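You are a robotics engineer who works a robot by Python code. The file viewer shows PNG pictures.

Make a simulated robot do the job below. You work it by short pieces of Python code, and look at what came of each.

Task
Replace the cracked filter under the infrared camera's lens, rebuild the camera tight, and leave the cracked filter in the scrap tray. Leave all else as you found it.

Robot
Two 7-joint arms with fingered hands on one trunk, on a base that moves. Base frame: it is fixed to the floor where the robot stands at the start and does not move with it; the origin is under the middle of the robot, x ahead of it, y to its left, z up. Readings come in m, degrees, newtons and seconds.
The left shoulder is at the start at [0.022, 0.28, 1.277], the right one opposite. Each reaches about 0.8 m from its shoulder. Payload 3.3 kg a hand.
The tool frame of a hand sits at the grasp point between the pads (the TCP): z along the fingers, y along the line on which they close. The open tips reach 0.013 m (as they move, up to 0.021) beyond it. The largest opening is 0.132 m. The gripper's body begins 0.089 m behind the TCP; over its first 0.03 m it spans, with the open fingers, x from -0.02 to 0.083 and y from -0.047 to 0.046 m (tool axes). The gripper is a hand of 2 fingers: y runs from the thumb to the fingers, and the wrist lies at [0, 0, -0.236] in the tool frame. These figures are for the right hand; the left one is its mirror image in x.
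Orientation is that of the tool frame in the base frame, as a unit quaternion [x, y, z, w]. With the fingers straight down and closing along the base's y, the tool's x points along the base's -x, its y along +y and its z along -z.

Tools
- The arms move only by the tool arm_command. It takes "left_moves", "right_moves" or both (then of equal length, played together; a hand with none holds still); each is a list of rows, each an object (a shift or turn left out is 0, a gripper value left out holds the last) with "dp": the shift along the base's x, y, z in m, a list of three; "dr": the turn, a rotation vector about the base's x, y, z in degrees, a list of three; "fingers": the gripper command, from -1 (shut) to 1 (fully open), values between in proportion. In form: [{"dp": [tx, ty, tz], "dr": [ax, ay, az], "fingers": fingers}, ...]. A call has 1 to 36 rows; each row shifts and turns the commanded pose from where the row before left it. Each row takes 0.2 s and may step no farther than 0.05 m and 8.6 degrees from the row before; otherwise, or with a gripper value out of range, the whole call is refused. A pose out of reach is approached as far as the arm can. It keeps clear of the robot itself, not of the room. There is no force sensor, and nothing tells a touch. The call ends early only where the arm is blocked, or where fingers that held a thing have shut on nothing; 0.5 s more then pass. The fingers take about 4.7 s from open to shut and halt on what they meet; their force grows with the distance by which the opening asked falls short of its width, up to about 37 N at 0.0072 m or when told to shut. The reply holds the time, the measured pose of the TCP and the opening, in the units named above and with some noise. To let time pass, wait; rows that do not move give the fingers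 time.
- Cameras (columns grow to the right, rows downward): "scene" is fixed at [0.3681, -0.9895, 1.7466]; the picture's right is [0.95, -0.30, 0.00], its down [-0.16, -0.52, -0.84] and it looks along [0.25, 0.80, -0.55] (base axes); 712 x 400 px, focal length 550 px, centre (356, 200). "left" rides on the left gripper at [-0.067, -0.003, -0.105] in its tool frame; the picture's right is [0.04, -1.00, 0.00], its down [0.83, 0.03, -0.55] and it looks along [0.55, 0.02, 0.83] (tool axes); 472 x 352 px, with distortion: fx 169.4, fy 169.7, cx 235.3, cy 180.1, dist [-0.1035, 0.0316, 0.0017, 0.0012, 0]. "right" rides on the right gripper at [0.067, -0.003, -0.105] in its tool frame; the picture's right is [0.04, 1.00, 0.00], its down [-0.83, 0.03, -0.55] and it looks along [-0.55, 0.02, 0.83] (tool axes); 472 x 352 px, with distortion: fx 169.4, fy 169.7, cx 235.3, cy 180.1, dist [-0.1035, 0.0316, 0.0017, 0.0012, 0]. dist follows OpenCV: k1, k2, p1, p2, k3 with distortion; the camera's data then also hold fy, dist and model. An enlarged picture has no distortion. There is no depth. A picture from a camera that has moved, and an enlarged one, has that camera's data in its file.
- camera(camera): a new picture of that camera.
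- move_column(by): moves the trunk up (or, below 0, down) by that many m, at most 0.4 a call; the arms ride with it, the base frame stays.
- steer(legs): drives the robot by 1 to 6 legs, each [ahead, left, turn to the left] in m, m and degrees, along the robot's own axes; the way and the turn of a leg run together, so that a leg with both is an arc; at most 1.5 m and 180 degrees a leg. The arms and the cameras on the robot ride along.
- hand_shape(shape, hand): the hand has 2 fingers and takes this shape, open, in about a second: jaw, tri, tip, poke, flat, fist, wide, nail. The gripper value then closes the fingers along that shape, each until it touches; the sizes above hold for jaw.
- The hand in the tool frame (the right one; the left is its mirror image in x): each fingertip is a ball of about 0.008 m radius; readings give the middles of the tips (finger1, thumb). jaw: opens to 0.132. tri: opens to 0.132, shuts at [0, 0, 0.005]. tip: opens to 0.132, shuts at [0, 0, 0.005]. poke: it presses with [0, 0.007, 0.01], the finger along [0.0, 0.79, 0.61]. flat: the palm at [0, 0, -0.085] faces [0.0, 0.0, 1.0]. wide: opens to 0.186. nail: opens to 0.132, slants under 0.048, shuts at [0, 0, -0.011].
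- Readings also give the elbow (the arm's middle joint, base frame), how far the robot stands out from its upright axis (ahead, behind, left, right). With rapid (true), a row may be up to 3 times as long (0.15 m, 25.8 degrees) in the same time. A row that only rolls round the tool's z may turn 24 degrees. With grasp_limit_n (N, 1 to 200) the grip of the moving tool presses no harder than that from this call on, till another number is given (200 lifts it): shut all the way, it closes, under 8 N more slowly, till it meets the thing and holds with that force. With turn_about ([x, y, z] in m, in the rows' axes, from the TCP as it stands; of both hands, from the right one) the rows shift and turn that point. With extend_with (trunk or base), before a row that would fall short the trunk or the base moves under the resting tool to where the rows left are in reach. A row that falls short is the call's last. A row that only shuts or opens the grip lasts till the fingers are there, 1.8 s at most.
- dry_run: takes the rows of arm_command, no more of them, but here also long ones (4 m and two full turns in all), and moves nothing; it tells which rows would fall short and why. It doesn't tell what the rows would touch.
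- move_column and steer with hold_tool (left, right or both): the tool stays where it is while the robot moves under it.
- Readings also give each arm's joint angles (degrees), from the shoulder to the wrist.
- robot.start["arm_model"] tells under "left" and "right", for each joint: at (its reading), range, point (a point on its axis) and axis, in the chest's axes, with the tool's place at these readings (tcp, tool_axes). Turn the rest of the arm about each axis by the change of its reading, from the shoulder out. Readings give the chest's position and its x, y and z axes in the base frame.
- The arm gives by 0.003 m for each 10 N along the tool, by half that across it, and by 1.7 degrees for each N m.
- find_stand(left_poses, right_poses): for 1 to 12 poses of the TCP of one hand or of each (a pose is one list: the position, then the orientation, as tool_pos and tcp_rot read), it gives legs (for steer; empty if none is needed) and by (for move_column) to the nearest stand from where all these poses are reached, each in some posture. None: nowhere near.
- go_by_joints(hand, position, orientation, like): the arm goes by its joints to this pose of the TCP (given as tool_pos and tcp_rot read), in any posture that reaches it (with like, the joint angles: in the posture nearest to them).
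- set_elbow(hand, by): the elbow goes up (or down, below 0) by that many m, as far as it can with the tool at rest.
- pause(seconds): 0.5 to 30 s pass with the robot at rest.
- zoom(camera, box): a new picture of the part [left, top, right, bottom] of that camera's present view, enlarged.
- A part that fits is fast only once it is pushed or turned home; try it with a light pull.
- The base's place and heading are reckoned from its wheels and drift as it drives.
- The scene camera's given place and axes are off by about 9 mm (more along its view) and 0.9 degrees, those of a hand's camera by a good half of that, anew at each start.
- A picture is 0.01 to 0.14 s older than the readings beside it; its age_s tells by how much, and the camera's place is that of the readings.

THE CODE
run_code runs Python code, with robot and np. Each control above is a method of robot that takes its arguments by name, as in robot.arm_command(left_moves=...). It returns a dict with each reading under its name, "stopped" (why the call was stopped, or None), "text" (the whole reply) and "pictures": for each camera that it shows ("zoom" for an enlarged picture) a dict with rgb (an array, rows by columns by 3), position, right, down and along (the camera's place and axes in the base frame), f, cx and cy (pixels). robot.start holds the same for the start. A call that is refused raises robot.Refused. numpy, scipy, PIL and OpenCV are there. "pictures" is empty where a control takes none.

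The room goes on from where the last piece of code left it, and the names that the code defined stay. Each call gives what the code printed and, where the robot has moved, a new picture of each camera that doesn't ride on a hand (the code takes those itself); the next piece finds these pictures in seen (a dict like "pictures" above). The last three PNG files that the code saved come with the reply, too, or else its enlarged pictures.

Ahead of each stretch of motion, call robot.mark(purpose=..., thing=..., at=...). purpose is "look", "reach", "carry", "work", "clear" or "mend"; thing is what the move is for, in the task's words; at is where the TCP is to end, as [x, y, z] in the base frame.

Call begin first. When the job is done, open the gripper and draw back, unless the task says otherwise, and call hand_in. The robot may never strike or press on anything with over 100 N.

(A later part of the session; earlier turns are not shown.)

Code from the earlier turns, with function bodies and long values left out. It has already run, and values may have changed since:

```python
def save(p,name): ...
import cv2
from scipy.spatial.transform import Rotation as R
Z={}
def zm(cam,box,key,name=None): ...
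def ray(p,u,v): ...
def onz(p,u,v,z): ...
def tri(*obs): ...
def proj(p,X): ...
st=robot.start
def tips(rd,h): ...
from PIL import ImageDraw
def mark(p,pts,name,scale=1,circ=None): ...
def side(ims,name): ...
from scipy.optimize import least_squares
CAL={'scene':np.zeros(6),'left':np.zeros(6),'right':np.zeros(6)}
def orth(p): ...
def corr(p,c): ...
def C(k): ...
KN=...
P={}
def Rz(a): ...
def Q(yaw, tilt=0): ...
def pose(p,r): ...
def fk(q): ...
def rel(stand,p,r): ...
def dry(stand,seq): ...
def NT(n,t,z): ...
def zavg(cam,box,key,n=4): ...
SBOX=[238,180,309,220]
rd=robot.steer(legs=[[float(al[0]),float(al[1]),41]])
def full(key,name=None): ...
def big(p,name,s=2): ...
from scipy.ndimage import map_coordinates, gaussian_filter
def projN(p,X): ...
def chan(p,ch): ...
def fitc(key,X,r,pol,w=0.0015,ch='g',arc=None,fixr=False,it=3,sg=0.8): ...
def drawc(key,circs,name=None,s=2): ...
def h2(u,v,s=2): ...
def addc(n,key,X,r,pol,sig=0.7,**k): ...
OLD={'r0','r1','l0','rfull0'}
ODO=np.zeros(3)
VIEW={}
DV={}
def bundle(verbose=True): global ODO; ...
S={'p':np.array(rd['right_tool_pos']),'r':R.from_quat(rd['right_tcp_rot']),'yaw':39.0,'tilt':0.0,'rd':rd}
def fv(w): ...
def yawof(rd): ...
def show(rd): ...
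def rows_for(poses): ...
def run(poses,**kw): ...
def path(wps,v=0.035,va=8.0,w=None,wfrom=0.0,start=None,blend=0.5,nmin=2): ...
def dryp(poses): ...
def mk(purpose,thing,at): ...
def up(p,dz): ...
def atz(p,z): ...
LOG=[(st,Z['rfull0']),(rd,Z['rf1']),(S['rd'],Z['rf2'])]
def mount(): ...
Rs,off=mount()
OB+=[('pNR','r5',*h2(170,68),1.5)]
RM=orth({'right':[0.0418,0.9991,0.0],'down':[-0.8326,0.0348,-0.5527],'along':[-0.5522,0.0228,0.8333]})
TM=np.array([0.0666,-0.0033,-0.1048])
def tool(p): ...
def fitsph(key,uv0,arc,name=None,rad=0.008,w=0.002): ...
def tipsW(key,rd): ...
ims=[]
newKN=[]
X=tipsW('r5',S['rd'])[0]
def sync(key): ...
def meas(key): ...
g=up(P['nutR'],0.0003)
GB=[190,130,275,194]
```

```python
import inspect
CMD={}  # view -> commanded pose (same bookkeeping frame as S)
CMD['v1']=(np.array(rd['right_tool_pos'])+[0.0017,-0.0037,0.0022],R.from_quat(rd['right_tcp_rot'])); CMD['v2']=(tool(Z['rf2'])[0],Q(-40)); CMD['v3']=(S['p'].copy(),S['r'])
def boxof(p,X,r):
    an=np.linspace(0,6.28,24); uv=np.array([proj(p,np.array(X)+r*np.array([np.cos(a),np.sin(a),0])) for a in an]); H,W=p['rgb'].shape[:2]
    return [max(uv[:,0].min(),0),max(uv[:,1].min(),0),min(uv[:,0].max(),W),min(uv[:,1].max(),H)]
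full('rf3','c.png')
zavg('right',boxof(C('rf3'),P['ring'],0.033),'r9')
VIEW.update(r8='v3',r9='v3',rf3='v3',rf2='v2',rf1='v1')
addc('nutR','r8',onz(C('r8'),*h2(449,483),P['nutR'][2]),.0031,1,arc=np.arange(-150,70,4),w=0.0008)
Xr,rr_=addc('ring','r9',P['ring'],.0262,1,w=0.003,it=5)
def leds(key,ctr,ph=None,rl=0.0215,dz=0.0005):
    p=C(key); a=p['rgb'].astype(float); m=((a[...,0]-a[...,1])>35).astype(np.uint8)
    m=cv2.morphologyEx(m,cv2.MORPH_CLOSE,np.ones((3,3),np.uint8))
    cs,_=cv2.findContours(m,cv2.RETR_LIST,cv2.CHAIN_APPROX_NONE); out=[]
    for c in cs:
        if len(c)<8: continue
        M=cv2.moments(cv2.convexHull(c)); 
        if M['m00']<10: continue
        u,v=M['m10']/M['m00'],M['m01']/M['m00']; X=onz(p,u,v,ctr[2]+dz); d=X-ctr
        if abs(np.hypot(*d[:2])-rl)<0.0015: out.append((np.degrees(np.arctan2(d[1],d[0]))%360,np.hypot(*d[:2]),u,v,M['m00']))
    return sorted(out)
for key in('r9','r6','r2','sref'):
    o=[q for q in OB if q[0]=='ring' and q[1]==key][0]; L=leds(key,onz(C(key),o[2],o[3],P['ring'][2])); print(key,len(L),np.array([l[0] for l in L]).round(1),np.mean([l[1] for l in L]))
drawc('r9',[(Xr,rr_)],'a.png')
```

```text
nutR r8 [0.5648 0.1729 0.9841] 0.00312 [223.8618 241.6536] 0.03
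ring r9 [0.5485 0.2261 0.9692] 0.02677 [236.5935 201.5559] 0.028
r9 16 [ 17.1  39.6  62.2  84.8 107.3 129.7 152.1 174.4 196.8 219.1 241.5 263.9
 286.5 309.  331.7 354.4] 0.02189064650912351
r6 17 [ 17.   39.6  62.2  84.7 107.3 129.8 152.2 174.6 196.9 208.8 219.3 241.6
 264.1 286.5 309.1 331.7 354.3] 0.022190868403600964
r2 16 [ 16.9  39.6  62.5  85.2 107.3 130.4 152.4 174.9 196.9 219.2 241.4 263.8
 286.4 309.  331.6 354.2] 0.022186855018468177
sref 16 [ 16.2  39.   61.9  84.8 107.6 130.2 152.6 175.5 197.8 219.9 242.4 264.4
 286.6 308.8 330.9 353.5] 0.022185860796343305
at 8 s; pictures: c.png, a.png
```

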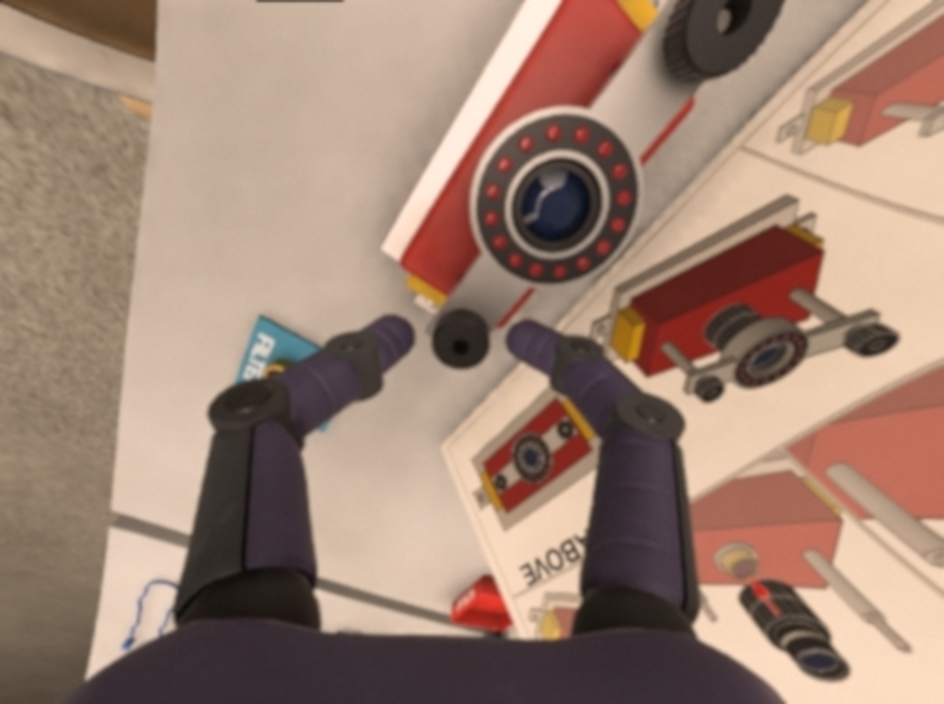

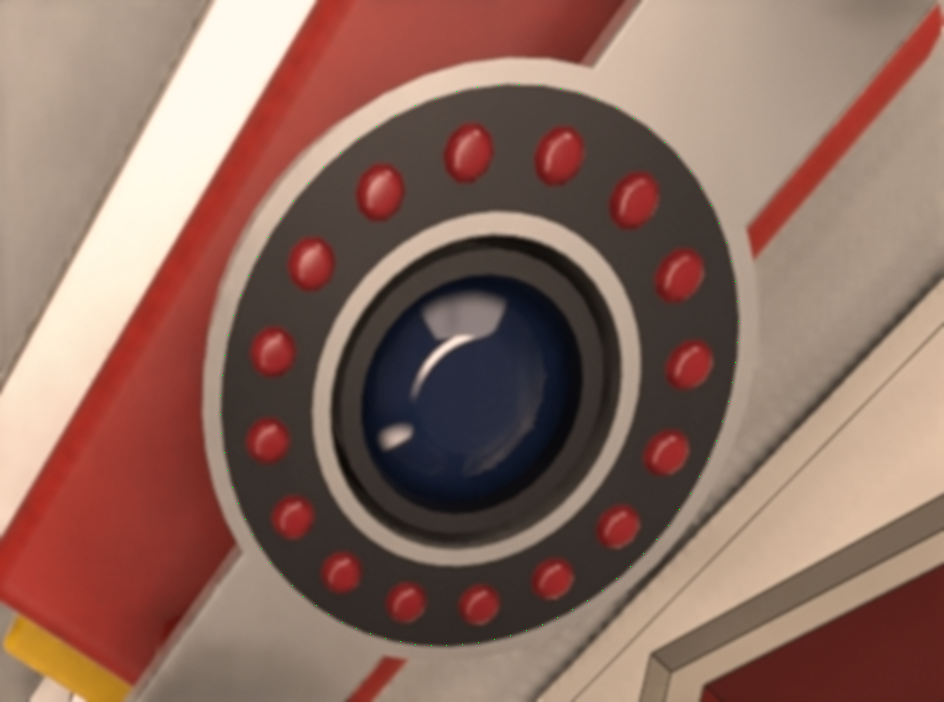

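```python
LED={}
def addleds(key):
    o=[q for q in OB if q[0]=='ring' and q[1]==key][0]; L=leds(key,onz(C(key),o[2],o[3],P['ring'][2]),rl=0.022); med=np.median([l[4] for l in L]); out=[]
    for a,r,u,v,m in L:
        k=(a-17)/22.5
        if abs(k-round(k))<0.1 and m>0.45*med: out.append((round(k)%16,u,v))
    LED[key]=np.array(out)
for key in('r9','r6','r2','sref'): addleds(key)
EX=np.array([0.0221,0.0005,np.radians(17),0,0,0]); TOOL={}
def bundle(verbose=True):
    global ODO,EX
    names=sorted({o[0] for o in OB if sum(q[0]==o[0] for q in OB)>1})
    views=sorted({VIEW.get(o[1],o[1]) for o in OB if o[1][0]=='r'}); nV=len(views); vk={VIEW.get(o[1],o[1]):o[1] for o in OB if o[1][0]=='r'}
    N0=27
    x0=np.concatenate([CAL['scene'],CAL['left'],CAL['right'],ODO,EX]+[DV.get(v,np.zeros(6)) for v in views]+[P[n] if n in P else tri(*[(C(o[1]),o[2],o[3]) for o in OB if o[0]==n])[0] for n in names])
    obs=[o for o in OB if o[0] in names]
    def res(x):
        cal={'s':x[:6],'l':x[6:12],'r':x[12:18]}; od=x[18:21]; ex=x[21:27]; dv=dict(zip(views,x[N0:N0+6*nV].reshape(-1,6))); pts=dict(zip(names,x[N0+6*nV:].reshape(-1,3))); cc={}
        Ro=R.from_rotvec([0,0,od[2]]).as_matrix(); to=np.array([od[0],od[1],0])
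        def g(k):
            if k not in cc:
                v=VIEW.get(k,k); cc[k]=corr(corr(Z[k],dv[v]) if v in dv else Z[k],cal[k[0]])
            return cc[k]
        out=[x[:3]/0.015,x[3:6]/np.radians(1.3),x[6:9]/0.004,x[9:12]/np.radians(0.4),x[12:15]/0.004,x[15:18]/np.radians(0.4),od/[0.005,0.005,0.025]]
        for v in views:
            out.append(dv[v]/[0.001,0.001,0.001,0.002,0.002,0.002]); t,Rt=tool(corr(Z[vk[v]],dv[v])); TOOL[v]=(t,Rt)
            if v in CMD: out.append((t-CMD[v][0]-ex[3:])/(0.003 if v=='v1' else 0.0005))
        for k,X,u,v,s in KN:
            if k in('sL','sR'): X=Ro.T@(X-to)
            if k=='s6': X=X+TOOL['v2'][0]-CMD['v2'][0]
            out.append((proj(corr(Z[k],cal[k[0]]),X)-[u,v])/s)
        for k,L in LED.items():
            a=ex[2]+L[:,0]*np.pi/8; X=pts['ring']+np.stack([ex[0]*np.cos(a),ex[0]*np.sin(a),0*a+ex[1]],1); out.append(((projN(g(k),X)-L[:,1:])/0.8).ravel())
        for n,k,u,v,s in obs: out.append((proj(g(k),Ro@pts[n]+to if k in OLD else pts[n])-[u,v])/s)
        out.append([(pts['nutR'][2]-pts['nutL'][2])/0.0002,(pts['pNR'][2]-pts['pNL'][2])/0.0005])
        return np.concatenate(out)
    so=least_squares(res,x0,x_scale=0.01,loss='soft_l1',f_scale=2,max_nfev=15); res(so.x)
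    CAL['scene'],CAL['left'],CAL['right'],ODO,EX=so.x[:6],so.x[6:12],so.x[12:18],so.x[18:21],so.x[21:27]
    DV.update(dict(zip(views,so.x[N0:N0+6*nV].reshape(-1,6))))
    P.update(dict(zip(names,so.x[N0+6*nV:].reshape(-1,3))))
    sd=np.sqrt(np.diag(np.linalg.inv(so.jac.T@so.jac)))
    if verbose:
        print('cost',round(so.cost,1),'odo',ODO,'ex',EX)
        for k in('scene','right'): print(k,(CAL[k][:3]*1000).round(2),np.degrees(CAL[k][3:]).round(2))
        print('sd right',(sd[12:15]*1000).round(2),np.degrees(sd[15:18]).round(2))
        for n,s in zip(names,sd[N0+6*nV:].reshape(-1,3)): print(n,P[n],(s*1000).round(1))
        for v in views: print(v,TOOL[v][0],((TOOL[v][0]-CMD[v][0])*1000).round(1) if v in CMD else '',np.degrees((R.from_matrix(TOOL[v][1])*CMD[v][1].inv()).as_rotvec()).round(2) if v in CMD else '')
        f=so.fun[-2-2*len(obs):-2].reshape(-1,2)
        for o,e in zip(obs,f):
            if abs(e).max()>2: print('bad',o[:2],e.round(1))
bundle()
t,Rt=TOOL['v3']; print('nut in tool',Rt.T@(P['nutR']-t))
```

```text
cost 18.3 odo [-0.0029 -0.0045  0.0289] ex [ 0.0222  0.0002  0.2971 -0.0003  0.0011 -0.0013]
scene [-22.57  -1.59 -10.48] [0.67 1.87 0.8 ]
right [4.89 2.58 0.5 ] [-0.11 -0.16 -0.22]
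sd right [0.51 0.41 0.52] [0.15 0.17 0.17]
boltR [0.5766 0.1326 0.8675] [1.2 1.1 1.5]
fil [ 0.5458 -0.0073  0.8775] [1.1 1.1 1.2]
nutL [0.5321 0.2787 0.9833] [0.8 0.8 0.8]
nutR [0.5651 0.1715 0.9834] [0.8 0.7 0.8]
p1 [0.5029 0.0177 0.8629] [1.1 1.1 1.4]
p2 [ 0.5292 -0.0676  0.8635] [1.3 1.3 1.4]
p3 [ 0.6146 -0.0417  0.8633] [1.3 1.3 1.5]
p4 [0.5884 0.0439 0.8632] [1.2 1.1 1.4]
pNL [0.478  0.292  0.8703] [1.2 1.2 1.5]
pNR [0.5272 0.1306 0.8703] [0.9 1.  1.5]
ring [0.5485 0.2252 0.9685] [0.8 0.7 0.9]
v0 [0.2833 0.0009 1.146 ]  
v1 [0.3804 0.2261 1.1459] [-0.3  3.3 -2.1] [ 0.01 -0.02 -0.08]
v2 [0.5643 0.1707 1.0163] [-0.1  1.  -0.9] [-0.09 -0.16 -0.16]
v3 [0.5647 0.1715 0.9827] [-0.4  1.  -1.7] [-0.21 -0.18 -0.19]
nut in tool [-0.0003  0.0003 -0.0006]
at 8 s; pictures: none, as the robot has not moved
```

```python
def hold(w,n=1): return [(S['p'],S['yaw'],S['tilt'],w)]*n
def roll(to,step=20.0,dz=0.0,start=None):
    p0,y0=(S['p'],S['yaw']) if start is None else start
    n=int(np.ceil(abs(to-y0)/step)); return [(up(p0,dz*i/n),y0+(to-y0)*i/n,0,None) for i in range(1,n+1)]
g=up(S['p'],0.0007)
run([(g,-40,0,0.028),(g,-40,0,0.0)],grasp_limit_n=20)
zavg('right',GB,'r10',2)
mk('work','near thumb nut of the camera',g)
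run(roll(82,step=13))
zavg('right',GB,'r11',2); meas('r11'); side([big('r10',None,1),big('r11',None,1)],'a.png')
big(zavg('scene',SBOX,'s8',3),'b.png',1); full('rf4','c.png')
```

```text
t 8.9 pos [0.5625, 0.172, 0.9835] err mm [-2.6  1.5 -1.6] rot err [-0.08 -0.22  0.01] yaw -40 w 0.0213 tips [[-0.0004, 0.0158, 0.0037], [-0.0004, -0.0155, 0.0026]] q [109.2, 14.5, -115.6, 98.0, -67.1, 14.9, 161.4]  
t 11.2 pos [0.5641, 0.1714, 0.9845] err mm [-1.   0.9 -0.6] rot err [-0.08  0.09  0.13] yaw 82.0 w 0.0202 tips [[0.0002, 0.0153, 0.0039], [0.0004, -0.0156, 0.0034]] q [115.7, 11.4, -126.3, 99.6, -55.6, 19.4, 43.1]  
tool [0.5641 0.1699 0.9836] err [-1.  -0.5 -1.6] rot [-0.1   0.14  0.01]
at 11 s; pictures: scene, a.png, b.png, c.png
```

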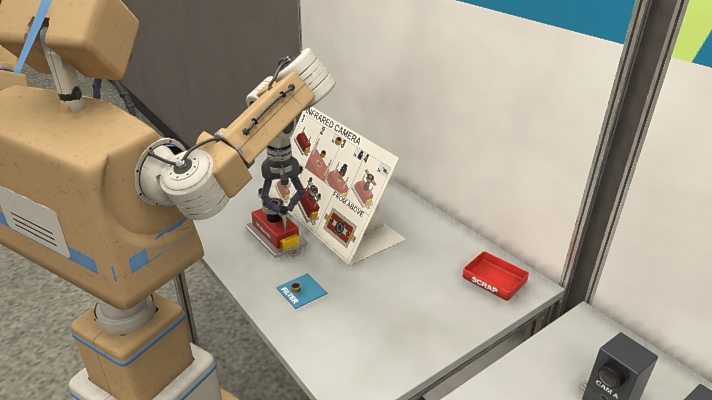

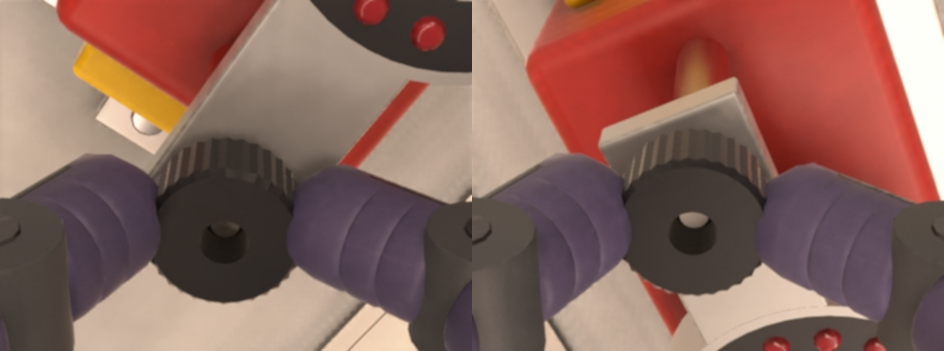

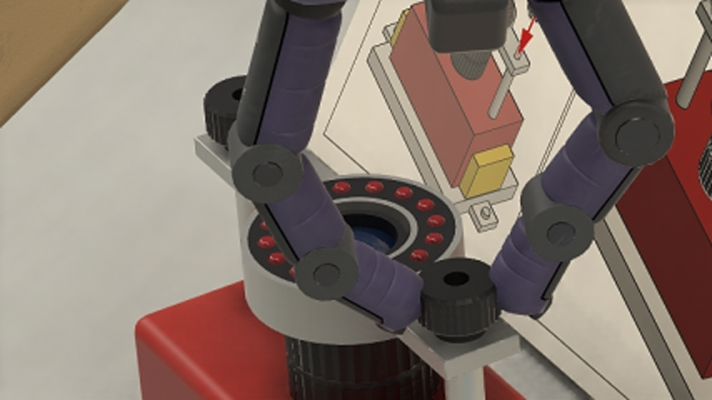

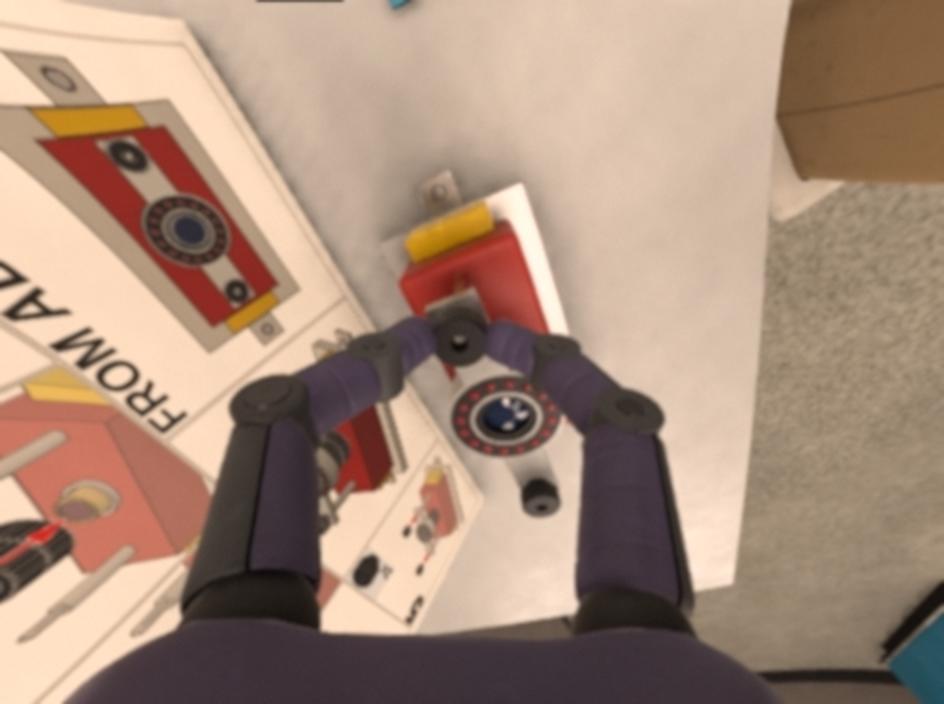

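```python
NV=[20]
def nk(c='r'):
    NV[0]+=1; return f'{c}{NV[0]}'
def rise(n,guess=0.0,key=None):
    if key is None: key=nk('s'); zavg('scene',SBOX,key,3)
    X0,_,uv0,_=fitc('sref',P[n],.0032,1,w=0.001); X,r,uv,e=fitc(key,up(P[n],guess),.0032,1,w=0.0018,it=4)
    d=(proj(C(key),up(P[n],0.001))-proj(C(key),P[n])); 
    print(n,'rise mm',round((uv-uv0)@d/(d@d),2),'px',(uv-uv0).round(2),'r',round(r,5)); return key
rise('nutR',key='s8')
def view(v,feats=('ring','nutL')):
    CMD[v]=(S['p'].copy(),S['r']); kf=nk(); full(kf); VIEW[kf]=v; ims=[]
    for n in feats:
        k=nk(); VIEW[k]=v
        if n=='ring':
            zavg('right',boxof(C(kf),P[n],0.033),k,2); X,r=addc('ring',k,P[n],.027,1,w=0.003,it=5); addleds(k)
        else:
            zavg('right',boxof(C(kf),P[n],0.018),k,2); X,r=P[n],0.003
        print(n,k); ims.append(drawc(k,[(X,r)],None,1))
    return ims
side(view('v4',('ring','nutL','boltR','pNR')),'a.png')
```

```text
nutR rise mm 0.33 px [ 0.11 -1.1 ] r 0.00328
ring r22 [0.5479 0.2227 0.9685] 0.02697 [236.183  180.4728] 0.027
ring r22
nutL r23
boltR r24
pNR r25
at 11 s; pictures: a.png
```

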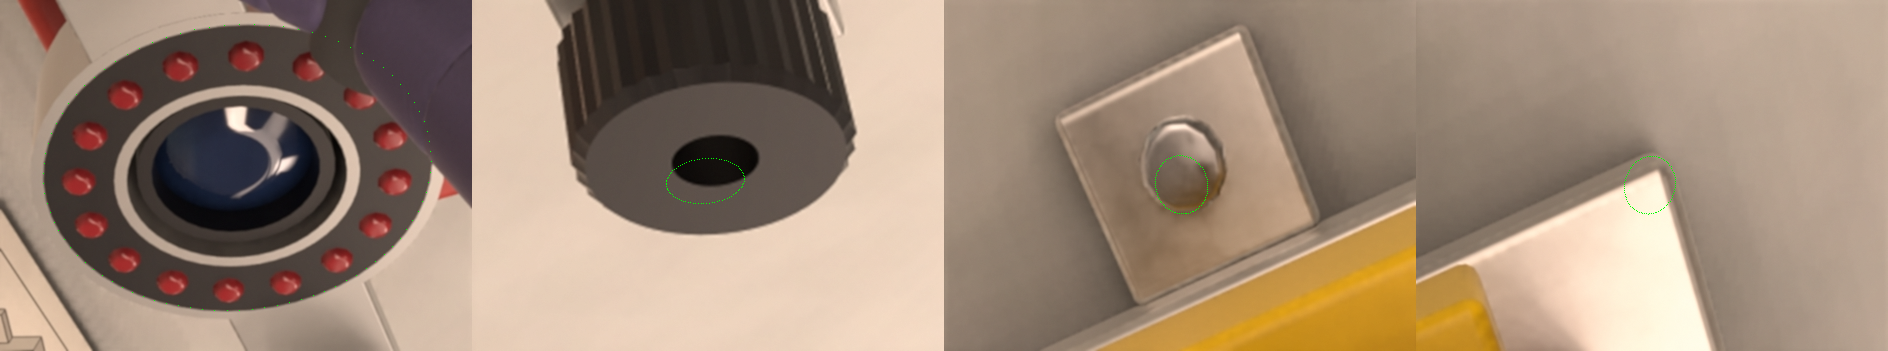

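```python
addc('nutL','r23',onz(C('r23'),715-472,160,P['nutL'][2]),.0032,1,w=0.001)
OB+=[('boltR','r24',1183-944,165,3),('pNR','r25',1664-1416,165,3)]
run(roll(282)+[(up(S['p'],0.0016),282,0,None)])
k=rise('nutR',0.001); big(k,'b.png',1)
zavg('right',GB,'r12',2); meas('r12'); big('r12','a.png',1)
side(view('v5',('ring','nutL','pNR')),'c.png')
```

```text
nutL r23 [0.5314 0.276  0.9833] 0.00331 [242.9192 160.4723] 0.001
t 13.9 pos [0.5645, 0.1725, 0.9847] err mm [-0.6  2.  -2. ] rot err [ 0.03 -0.32 -0.07] yaw 282 w 0.0195 tips [[0.0001, 0.0157, 0.0032], [0.0004, -0.0156, 0.0034]] q [119.1, 9.0, -131.8, 101.0, -49.4, 20.7, -153.8]  
nutR rise mm 0.89 px [-0.05 -2.93] r 0.00327
tool [0.5666 0.1712 0.984 ] err [ 1.5  0.7 -2.8] rot [ 0.03 -0.28 -0.1 ]
ring r28 [0.5502 0.2246 0.9685] 0.02683 [245.5741 211.7876] 0.007
ring r28
Traceback (most recent call last):
  File "code26", line 7, in <module>
    side(view('v5',('ring','nutL','pNR')),'c.png')
         ~~~~^^^^^^^^^^^^^^^^^^^^^^^^^^^^
  File "code25", line 18, in view
    zavg('right',boxof(C(kf),P[n],0.018),k,2); X,r=P[n],0.003
    ~~~~^^^^^^^^^^^^^^^^^^^^^^^^^^^^^^^^^^^^^
  File "code14", line 3, in zavg
    ps=[robot.zoom(camera=cam,box=[float(b) for b in box])['pictures']['zoom'] for _ in range(n)]
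        ~~~~~~~~~~^^^^^^^^^^^^^^^^^^^^^^^^^^^^^^^^^^^^^^^^
Refused: -1.949796199300323 is not a number from 0 to 352
at 14 s; pictures: scene, b.png, a.png
```

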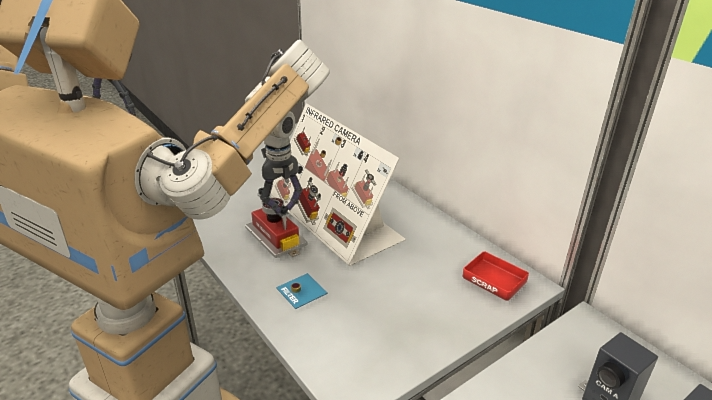

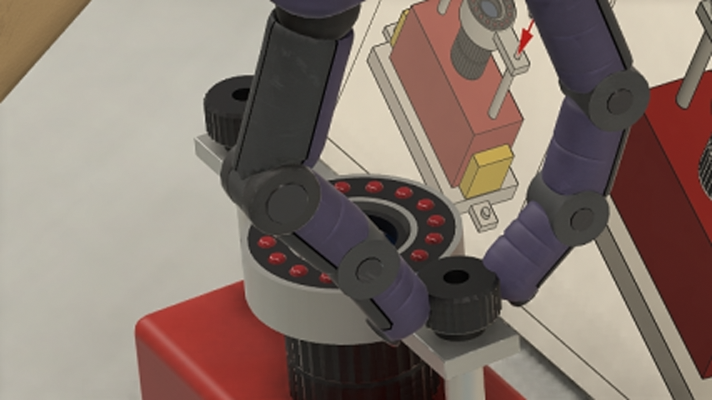

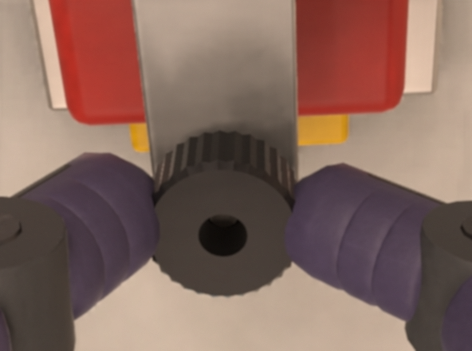

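```python
bundle()
for v in('v3','v4','v5'):
    t,Rt=TOOL[v]; print(v,'nut in tool',Rt.T@(P['nutR']-t))
GR=up(g,0)  # commanded grasp point for the near nut when tight
turned={'nutR':322.0,'nutL':0.0}
def unscrew(n,G,y0,y1,pull=0.001):
    h=turned[n]/360*0.001; p=up(G,h); h1=h+(y1-y0)/360*0.001
    mk('work',('near' if n=='nutR' else 'far')+' thumb nut of the camera',up(G,h1))
    run(hold(0.033)+roll(y0,step=23.5)+[(p,y0,0,None),(p,y0,0,0.0)])
    run(roll(y1,step=22)+[(up(G,h1+pull),y1,0,None)])
    turned[n]+=y1-y0; print('expected rise',turned[n]/360)
    k=rise(n,turned[n]/360e3); big(k,'b.png',1); kk=nk(); zavg('right',GB,kk,2); big(kk,'a.png',1); meas(kk); print(k,kk)
unscrew('nutR',GR,-38,282)
```

```text
cost 40.1 odo [-0.0029 -0.0042  0.029 ] ex [ 0.0222  0.0002  0.2973 -0.0001  0.0009 -0.0016]
scene [-22.36  -1.57 -10.78] [0.65 1.88 0.79]
right [5.09 2.62 0.55] [-0.12 -0.25 -0.24]
sd right [0.4  0.32 0.48] [0.11 0.14 0.16]
boltR [0.5771 0.1321 0.8672] [0.7 0.7 1.3]
fil [ 0.5461 -0.0079  0.8774] [0.9 0.9 1. ]
nutL [0.5323 0.2783 0.9831] [0.6 0.6 0.7]
nutR [0.5653 0.1711 0.9831] [0.6 0.6 0.7]
p1 [0.5032 0.0172 0.8628] [0.9 0.9 1.3]
p2 [ 0.5294 -0.0682  0.8635] [1.1 1.1 1.3]
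p3 [ 0.6149 -0.0423  0.8632] [1.2 1.1 1.3]
p4 [0.5886 0.0433 0.863 ] [1.  0.9 1.3]
pNL [0.478  0.2915 0.8707] [1.  1.1 1.3]
pNR [0.5268 0.1302 0.8707] [0.7 0.7 1.3]
ring [0.5487 0.2248 0.9682] [0.6 0.6 0.7]
v0 [0.2833 0.0011 1.146 ]  
v1 [0.3804 0.2259 1.1456] [-0.3  3.1 -2.4] [ 0.01 -0.01 -0.08]
v2 [0.5646 0.1704 1.0162] [ 0.2  0.8 -1.1] [-0.1  -0.15 -0.14]
v3 [0.5648 0.1712 0.9825] [-0.3  0.7 -1.9] [-0.21 -0.19 -0.17]
v4 [0.5649 0.1713 0.9839] [-0.2  0.9 -1.3] [-0.07  0.07 -0.06]
v5 [0.5652 0.1715 0.9847] [ 0.1  1.  -2. ] [ 0.02 -0.27 -0.11]
v3 nut in tool [-0.0004  0.0003 -0.0006]
v4 nut in tool [ 0.0002 -0.0005  0.0008]
v5 nut in tool [-0.0004  0.0001  0.0016]
t 19.4 pos [0.5643, 0.173, 0.9851] err mm [-0.8  2.5 -0.9] rot err [-0.33 -0.25  0.19] yaw -38 w 0.0182 tips [[0.0003, 0.0152, 0.0048], [0.0, -0.0167, 0.0039]] q [105.5, 15.7, -109.4, 96.5, -73.4, 12.3, 156.9]  
t 22.8 pos [0.5638, 0.1721, 0.9868] err mm [-1.3  1.6 -1.1] rot err [-0.34 -0.61  0.02] yaw 282 w 0.0187 tips [[0.0003, 0.0152, 0.0048], [0.0007, -0.016, 0.003]] q [119.7, 8.2, -132.5, 100.8, -48.7, 21.4, -153.5]  
expected rise 1.7833333333333334
nutR rise mm 1.77 px [-0.32 -5.82] r 0.00329
tool [0.5657 0.1708 0.9876] err [ 0.6  0.4 -0.3] rot [-0.39 -0.49  0.02]
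s30 r31
at 23 s; pictures: scene, b.png, a.png
```

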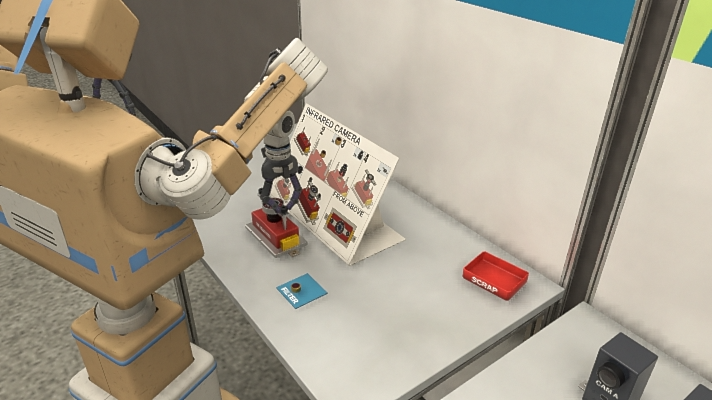

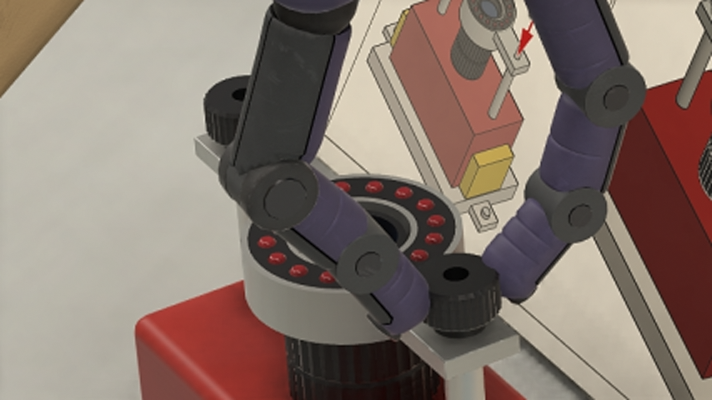

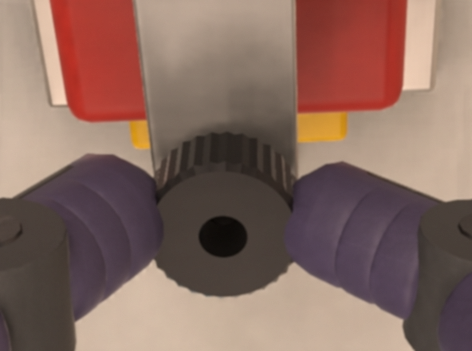

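```python
unscrew('nutR',GR,-42,286,pull=0.0015)
```

```text
t 28.1 pos [0.5635, 0.1718, 0.9864] err mm [-1.6  1.3 -0.5] rot err [-0.34 -0.24  0.06] yaw -42 w 0.0165 tips [[0.0004, 0.0167, 0.0049], [-0.0005, -0.0165, 0.004]] q [105.9, 15.7, -110.0, 96.8, -72.9, 12.6, 161.4]  
t 31.6 pos [0.5641, 0.1722, 0.9863] err mm [-1.   1.7 -3. ] rot err [-0.09  0.07  0.01] yaw 286 w 0.0164 tips [[0.0004, 0.0167, 0.0049], [-0.0005, -0.0165, 0.004]] q [119.9, 8.7, -132.7, 100.9, -48.1, 21.9, -157.7]  
expected rise 2.6944444444444446
nutR rise mm 2.7 px [-0.5  -8.89] r 0.00329
tool [0.5652 0.1731 0.9872] err [ 0.1  2.7 -2.2] rot [-0.08  0.07 -0.03]
s32 r33
at 32 s; pictures: scene, b.png, a.png
```

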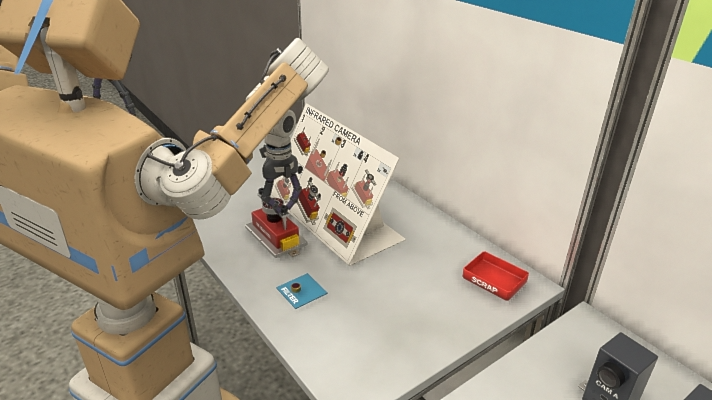

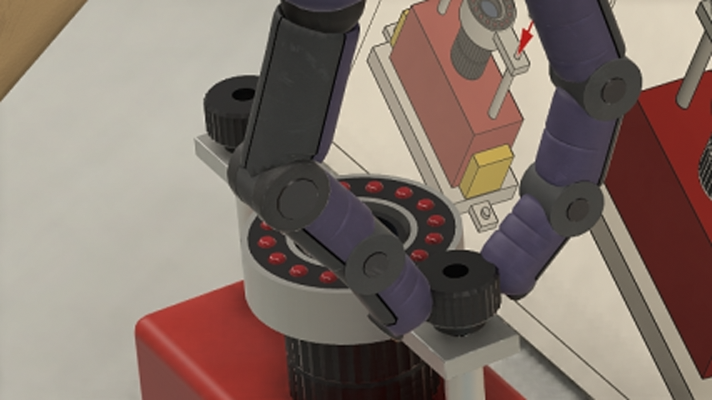

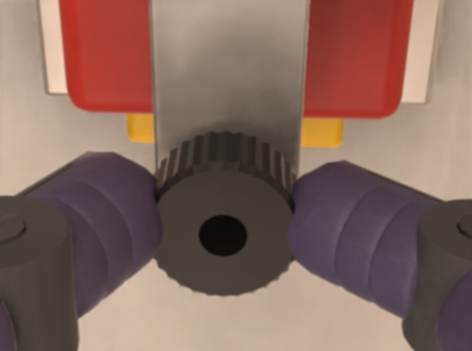

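```python
unscrew('nutR',GR,-42,286,pull=0.0015)
```

```text
t 37.1 pos [0.5646, 0.1707, 0.9868] err mm [-0.5  0.2 -1. ] rot err [-0.08 -0.21 -0.2 ] yaw -42 w 0.0175 tips [[0.0004, 0.0167, 0.0049], [-0.0005, -0.0165, 0.004]] q [106.9, 15.7, -111.0, 97.4, -71.7, 13.2, 162.2]  
t 40.6 pos [0.5644, 0.171, 0.9871] err mm [-0.7  0.5 -3.1] rot err [-0.37 -0.3  -0.15] yaw 286 w 0.0176 tips [[0.0004, 0.0167, 0.0049], [-0.0005, -0.0165, 0.004]] q [120.1, 8.6, -132.4, 101.0, -48.7, 21.9, -157.5]  
expected rise 3.6055555555555556
nutR rise mm 3.62 px [ -0.74 -11.89] r 0.00328
tool [0.5645 0.1707 0.9866] err [-0.6  0.2 -3.7] rot [-0.32 -0.28 -0.2 ]
s34 r35
at 41 s; pictures: scene, b.png, a.png
```

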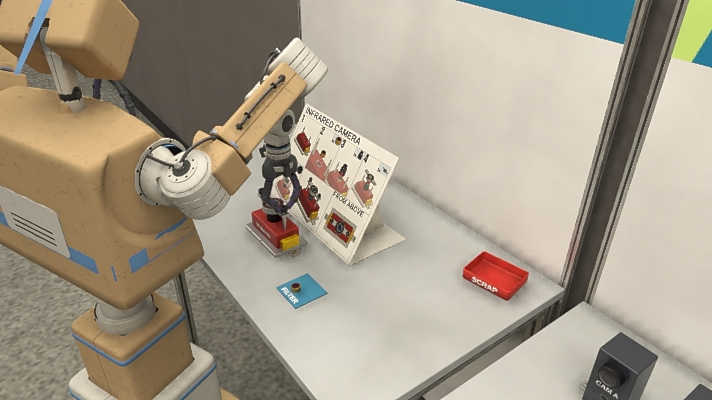

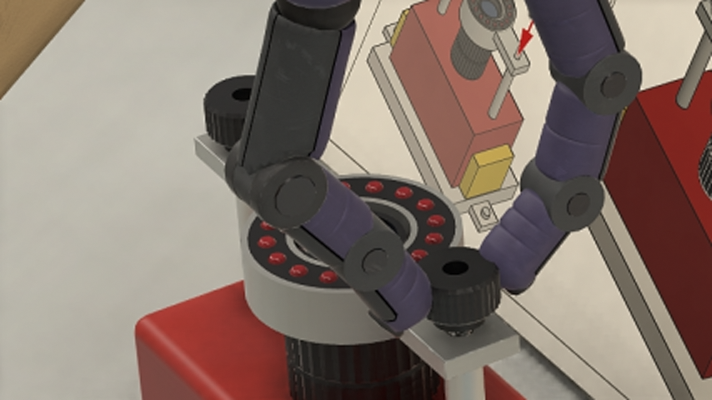

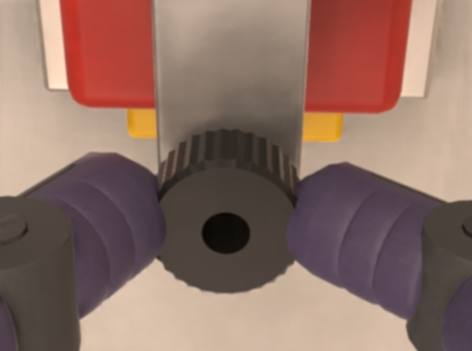

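```python
unscrew('nutR',GR,-42,286,pull=0.0015)
```

```text
t 46.0 pos [0.5646, 0.171, 0.9872] err mm [-0.5  0.5 -1.5] rot err [-0.23 -0.28  0.16] yaw -42 w 0.0174 tips [[0.0004, 0.0167, 0.0049], [-0.0005, -0.0165, 0.004]] q [105.9, 15.8, -109.5, 97.0, -73.3, 12.4, 161.3]  
t 49.5 pos [0.5639, 0.1722, 0.9893] err mm [-1.2  1.7 -1.9] rot err [ 0.14 -0.39 -0.06] yaw 286 w 0.0174 tips [[0.0003, 0.0152, 0.0049], [-0.0005, -0.0165, 0.004]] q [118.8, 9.9, -129.8, 101.0, -51.6, 20.7, -158.6]  
expected rise 4.516666666666667
nutR rise mm 5.48 px [ -2.99 -17.85] r 0.00327
tool [0.5659 0.172  0.9897] err [ 0.8  1.5 -1.5] rot [-0.04 -0.37 -0.06]
s36 r37
at 50 s; pictures: scene, b.png, a.png
```

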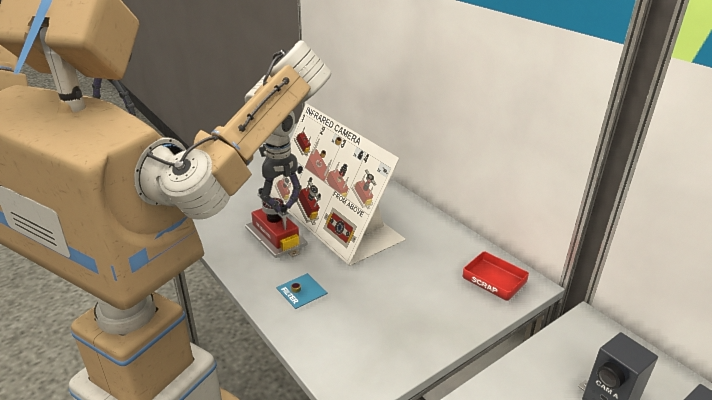

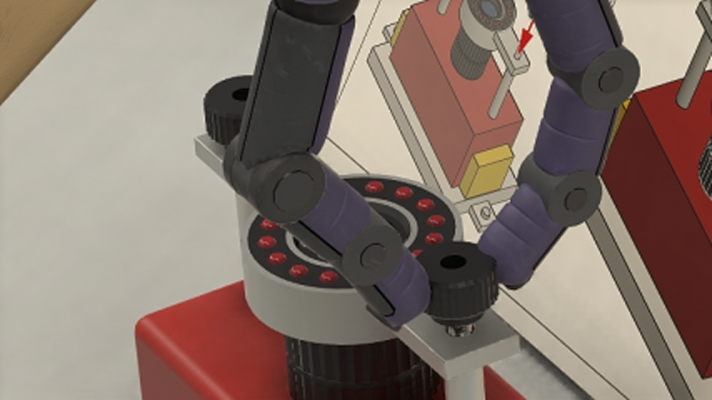

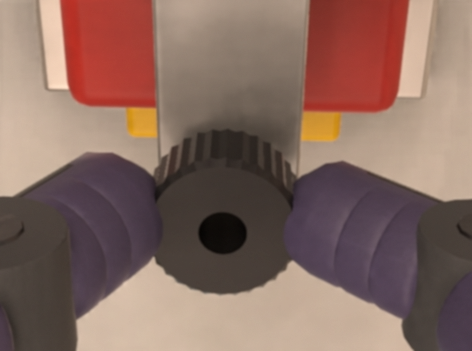

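```python
nv=np.array([np.cos(np.radians(17.1)),np.sin(np.radians(17.1)),0]);tv=np.array([-nv[1],nv[0],0])
PARK={'nutR':NT(0.50,-0.075,0),'nutL':NT(0.50,-0.025,0)}
mk('carry','near thumb nut of the camera',atz(PARK['nutR'],0.879))
run(path([(up(S['p'],0.022),286)],v=0.007))
k=nk('s'); zavg('scene',SBOX,k,3); big(k,'b.png',2); kk=nk(); zavg('right',GB,kk,2); big(kk,'a.png',2); meas(kk); print(k,kk)
```

```text
t 50.8 pos [0.5634, 0.1723, 1.0121] err mm [-1.7  1.8 -1.1] rot err [ 0.05 -0.32 -0.15] yaw 286.0 w 0.0174 tips [[0.0003, 0.0152, 0.0049], [-0.0005, -0.0165, 0.004]] q [121.7, 10.5, -128.5, 101.3, -53.0, 23.7, -158.5]  
tool [0.5642 0.1712 1.0117] err [-0.9  0.7 -1.5] rot [-0.05 -0.35 -0.25]
s38 r39
at 51 s; pictures: scene, b.png, a.png
```

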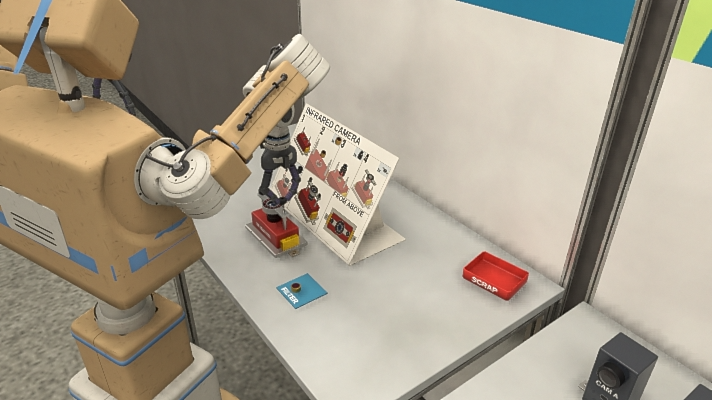

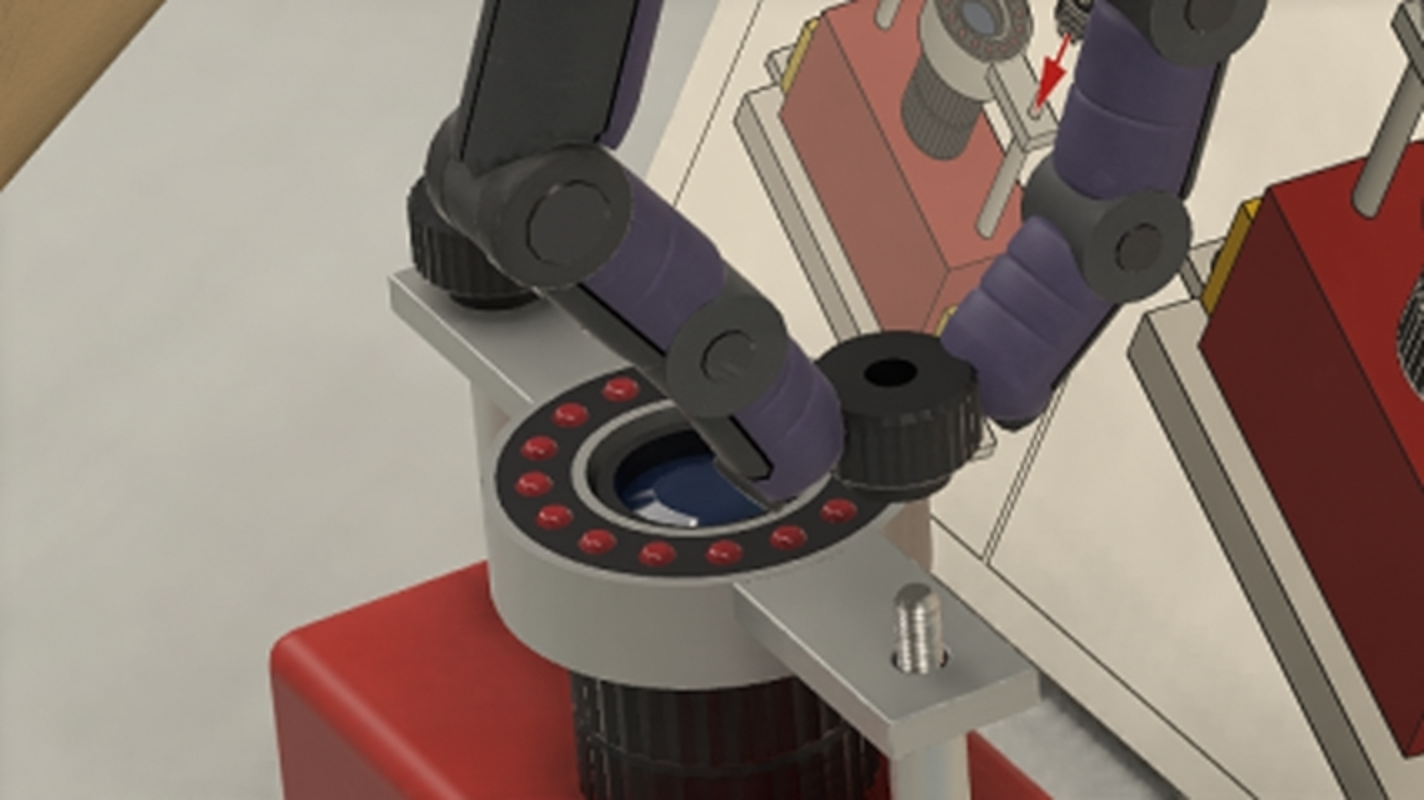

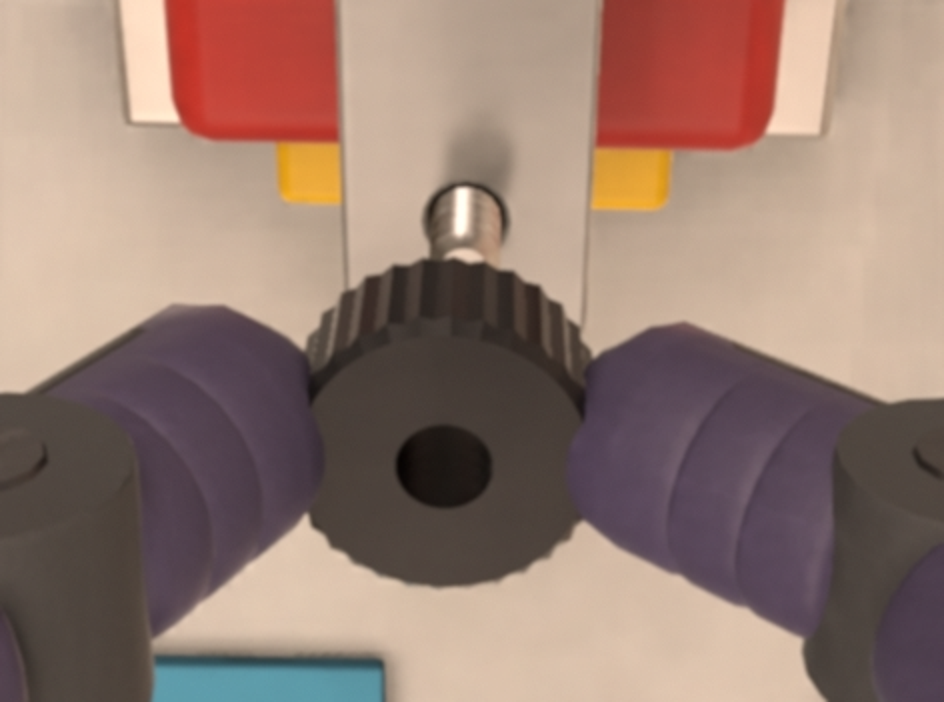

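```python
pk=atz(PARK['nutR'],0.8772)
pp=path([(atz(pk,0.99)*0.8+0.2*atz(S['p'],0.99),190),(up(pk,0.02),107),(pk,107)],v=[0.025,0.025,0.008],va=18)
print(len(pp))
r=robot.dry_run(right_moves=rows_for(pp)); print(r['text'][:200])
if not r.get('right hand would fall short'):
    run(pp,rapid=True)
    def sbox(X,w=71):
        u,v=proj(C('sc'),X); h=w*400/712; return [u-w/2,v-h/2,u+w/2,v+h/2]
    def look(X=None,w=71,s=1):
        k=nk('s'); zavg('scene',SBOX if X is None else sbox(X,w),k,3); big(k,'b.png',s); kk=nk(); zavg('right',GB,kk,2); big(kk,'a.png',s); meas(kk); print(k,kk); return k,kk
    look(pk)
```

```text
14
every row is in reach
right fingertips at the last pose, as now bent (base frame): [[0.484, 0.072, 0.871], [0.514, 0.081, 0.872]]
t 54.1 pos [0.4979, 0.076, 0.8761] err mm [-2.   0.7 -1.1] rot err [ 0.04  0.25 -0.01] yaw 107.0 w 0.0179 tips [[-0.0002, 0.0162, 0.0048], [-0.0005, -0.0165, 0.004]] q [94.5, 21.1, -122.2, 120.7, -61.1, -11.9, 27.5]  
tool [0.4975 0.0769 0.8768] err [-2.4  1.6 -0.4] rot [-0.06  0.17 -0.07]
s40 r41
at 54 s; pictures: scene, b.png, a.png
```

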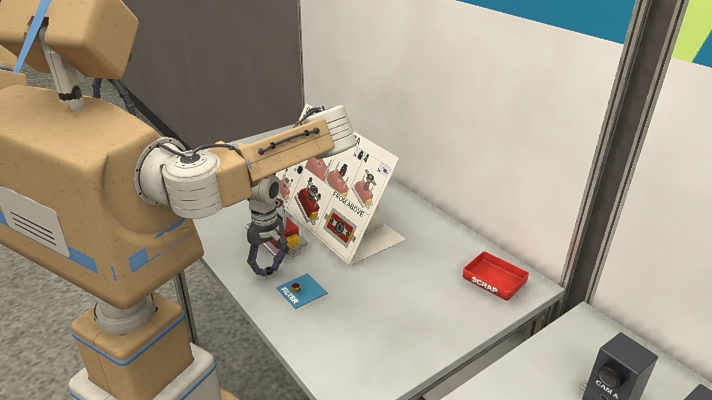

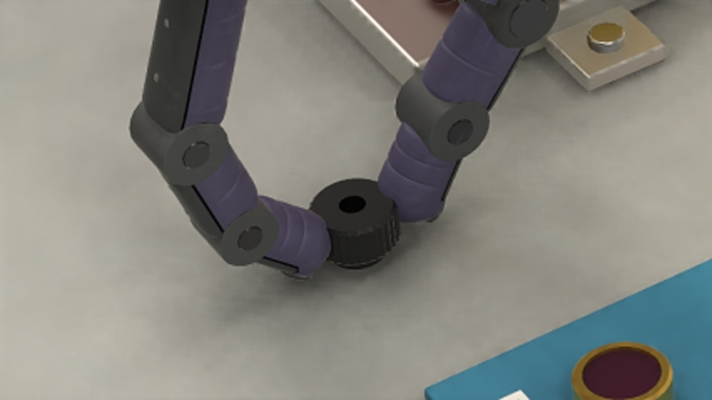

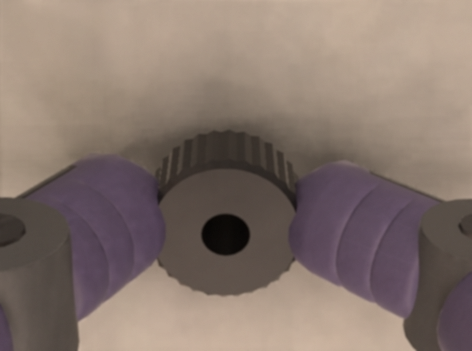

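```python
PARK['nutR']=S['p'].copy()
mk('clear','near thumb nut of the camera',up(S['p'],0.03))
run(hold(0.036))
k,kk=look(pk)
for q in('s40',k): print(fitc(q,onz(C(q),352,204,0.875),0.0032,1,w=0.0018))
GL=GR+P['nutL']-P['nutR']
pp=path([(up(S['p'],0.02),107),(NT(0.52,-0.03,1.02),40),(up(GL,0.035),-45),(GL,-50)],v=[0.015,0.035,0.035,0.012],va=18)
print(len(pp))
if dryp(pp):
    mk('reach','far thumb nut of the camera',GL); run(pp,rapid=True); k,kk=look()
```

```text
t 55.0 pos [0.4982, 0.0759, 0.8759] err mm [-1.7  0.6 -1.3] rot err [ 0.04  0.25 -0.01] yaw 107.0 w 0.0371 tips [[-0.0009, 0.0263, 0.0052], [-0.0007, -0.0276, 0.0047]] q [94.5, 21.2, -122.2, 120.7, -61.0, -11.9, 27.4]  
tool [0.4979 0.0768 0.8765] err [-2.1  1.5 -0.7] rot [-0.03  0.15 -0.05]
s42 r43
(array([0.499 , 0.0769, 0.875 ]), np.float64(0.0033084972769487787), array([351.8798, 203.9745]), 3.669918142363594e-05)
(array([0.4995, 0.0768, 0.875 ]), np.float64(0.0032921247335522654), array([354.0776, 203.725 ]), 2.107468643948191e-06)
14
t 58.9 pos [0.5306, 0.2801, 0.9838] err mm [-1.5  2.4 -1.3] rot err [-0.35 -0.21  0.05] yaw -50.0 w 0.0361 tips [[-0.0009, 0.0263, 0.0052], [-0.0007, -0.0276, 0.0047]] q [102.9, -8.7, -112.0, 62.0, -74.6, 21.6, 160.3]  
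tool [0.532  0.2793 0.9849] err [-0.   1.7 -0.3] rot [-0.3  -0.28 -0.01]
s44 r45
at 59 s; pictures: scene, b.png, a.png
```

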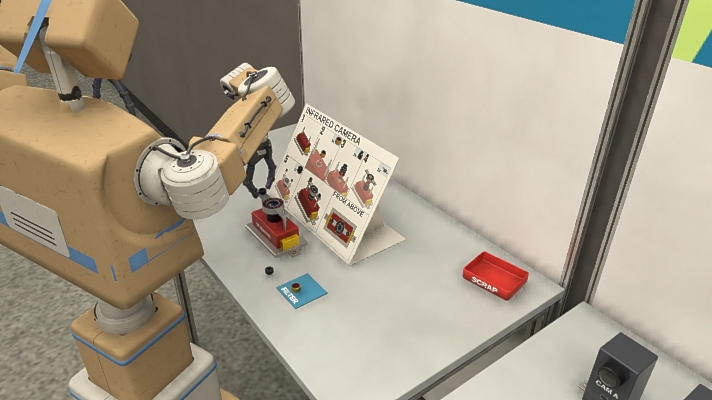

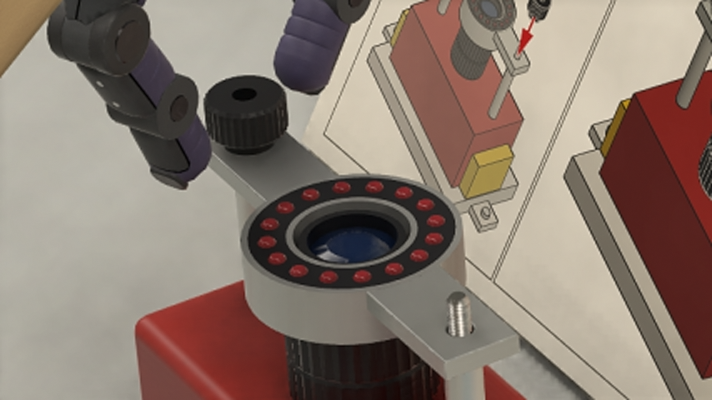

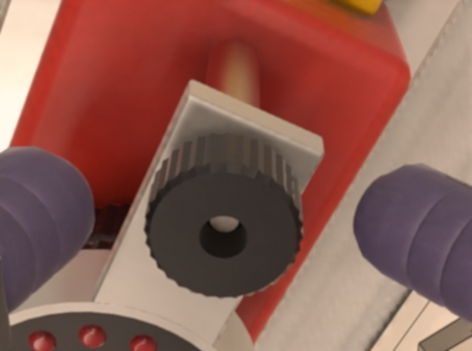

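```python
run(hold(0.0))
pp=roll(278,step=22)+[(up(GL,0.0012),278,0,None)]
if dryp(pp):
    mk('work','far thumb nut of the camera',up(GL,0.001)); run(pp); turned['nutL']=328.0
    k=rise('nutL',0.001); look()
```

```text
t 60.4 pos [0.5305, 0.2799, 0.9833] err mm [-1.6  2.2 -1.8] rot err [-0.35 -0.21  0.05] yaw -50.0 w 0.0185 tips [[0.0005, 0.0152, 0.0042], [-0.0005, -0.0157, 0.0047]] q [102.8, -8.7, -112.0, 62.0, -74.6, 21.6, 160.3]  
t 64.0 pos [0.5308, 0.2802, 0.9843] err mm [-1.3  2.5 -2. ] rot err [-0.31 -0.18  0.03] yaw 278 w 0.0178 tips [[0.0005, 0.0152, 0.0042], [-0.0005, -0.0157, 0.0047]] q [114.0, -12.5, -133.6, 71.7, -48.8, 35.8, -150.5]  
nutL rise mm 0.92 px [-0.16 -2.93] r 0.0033
tool [0.5327 0.2776 0.9844] err [ 0.7 -0.1 -2. ] rot [-0.43 -0.24  0.04]
s47 r48
at 64 s; pictures: scene, b.png, a.png
```

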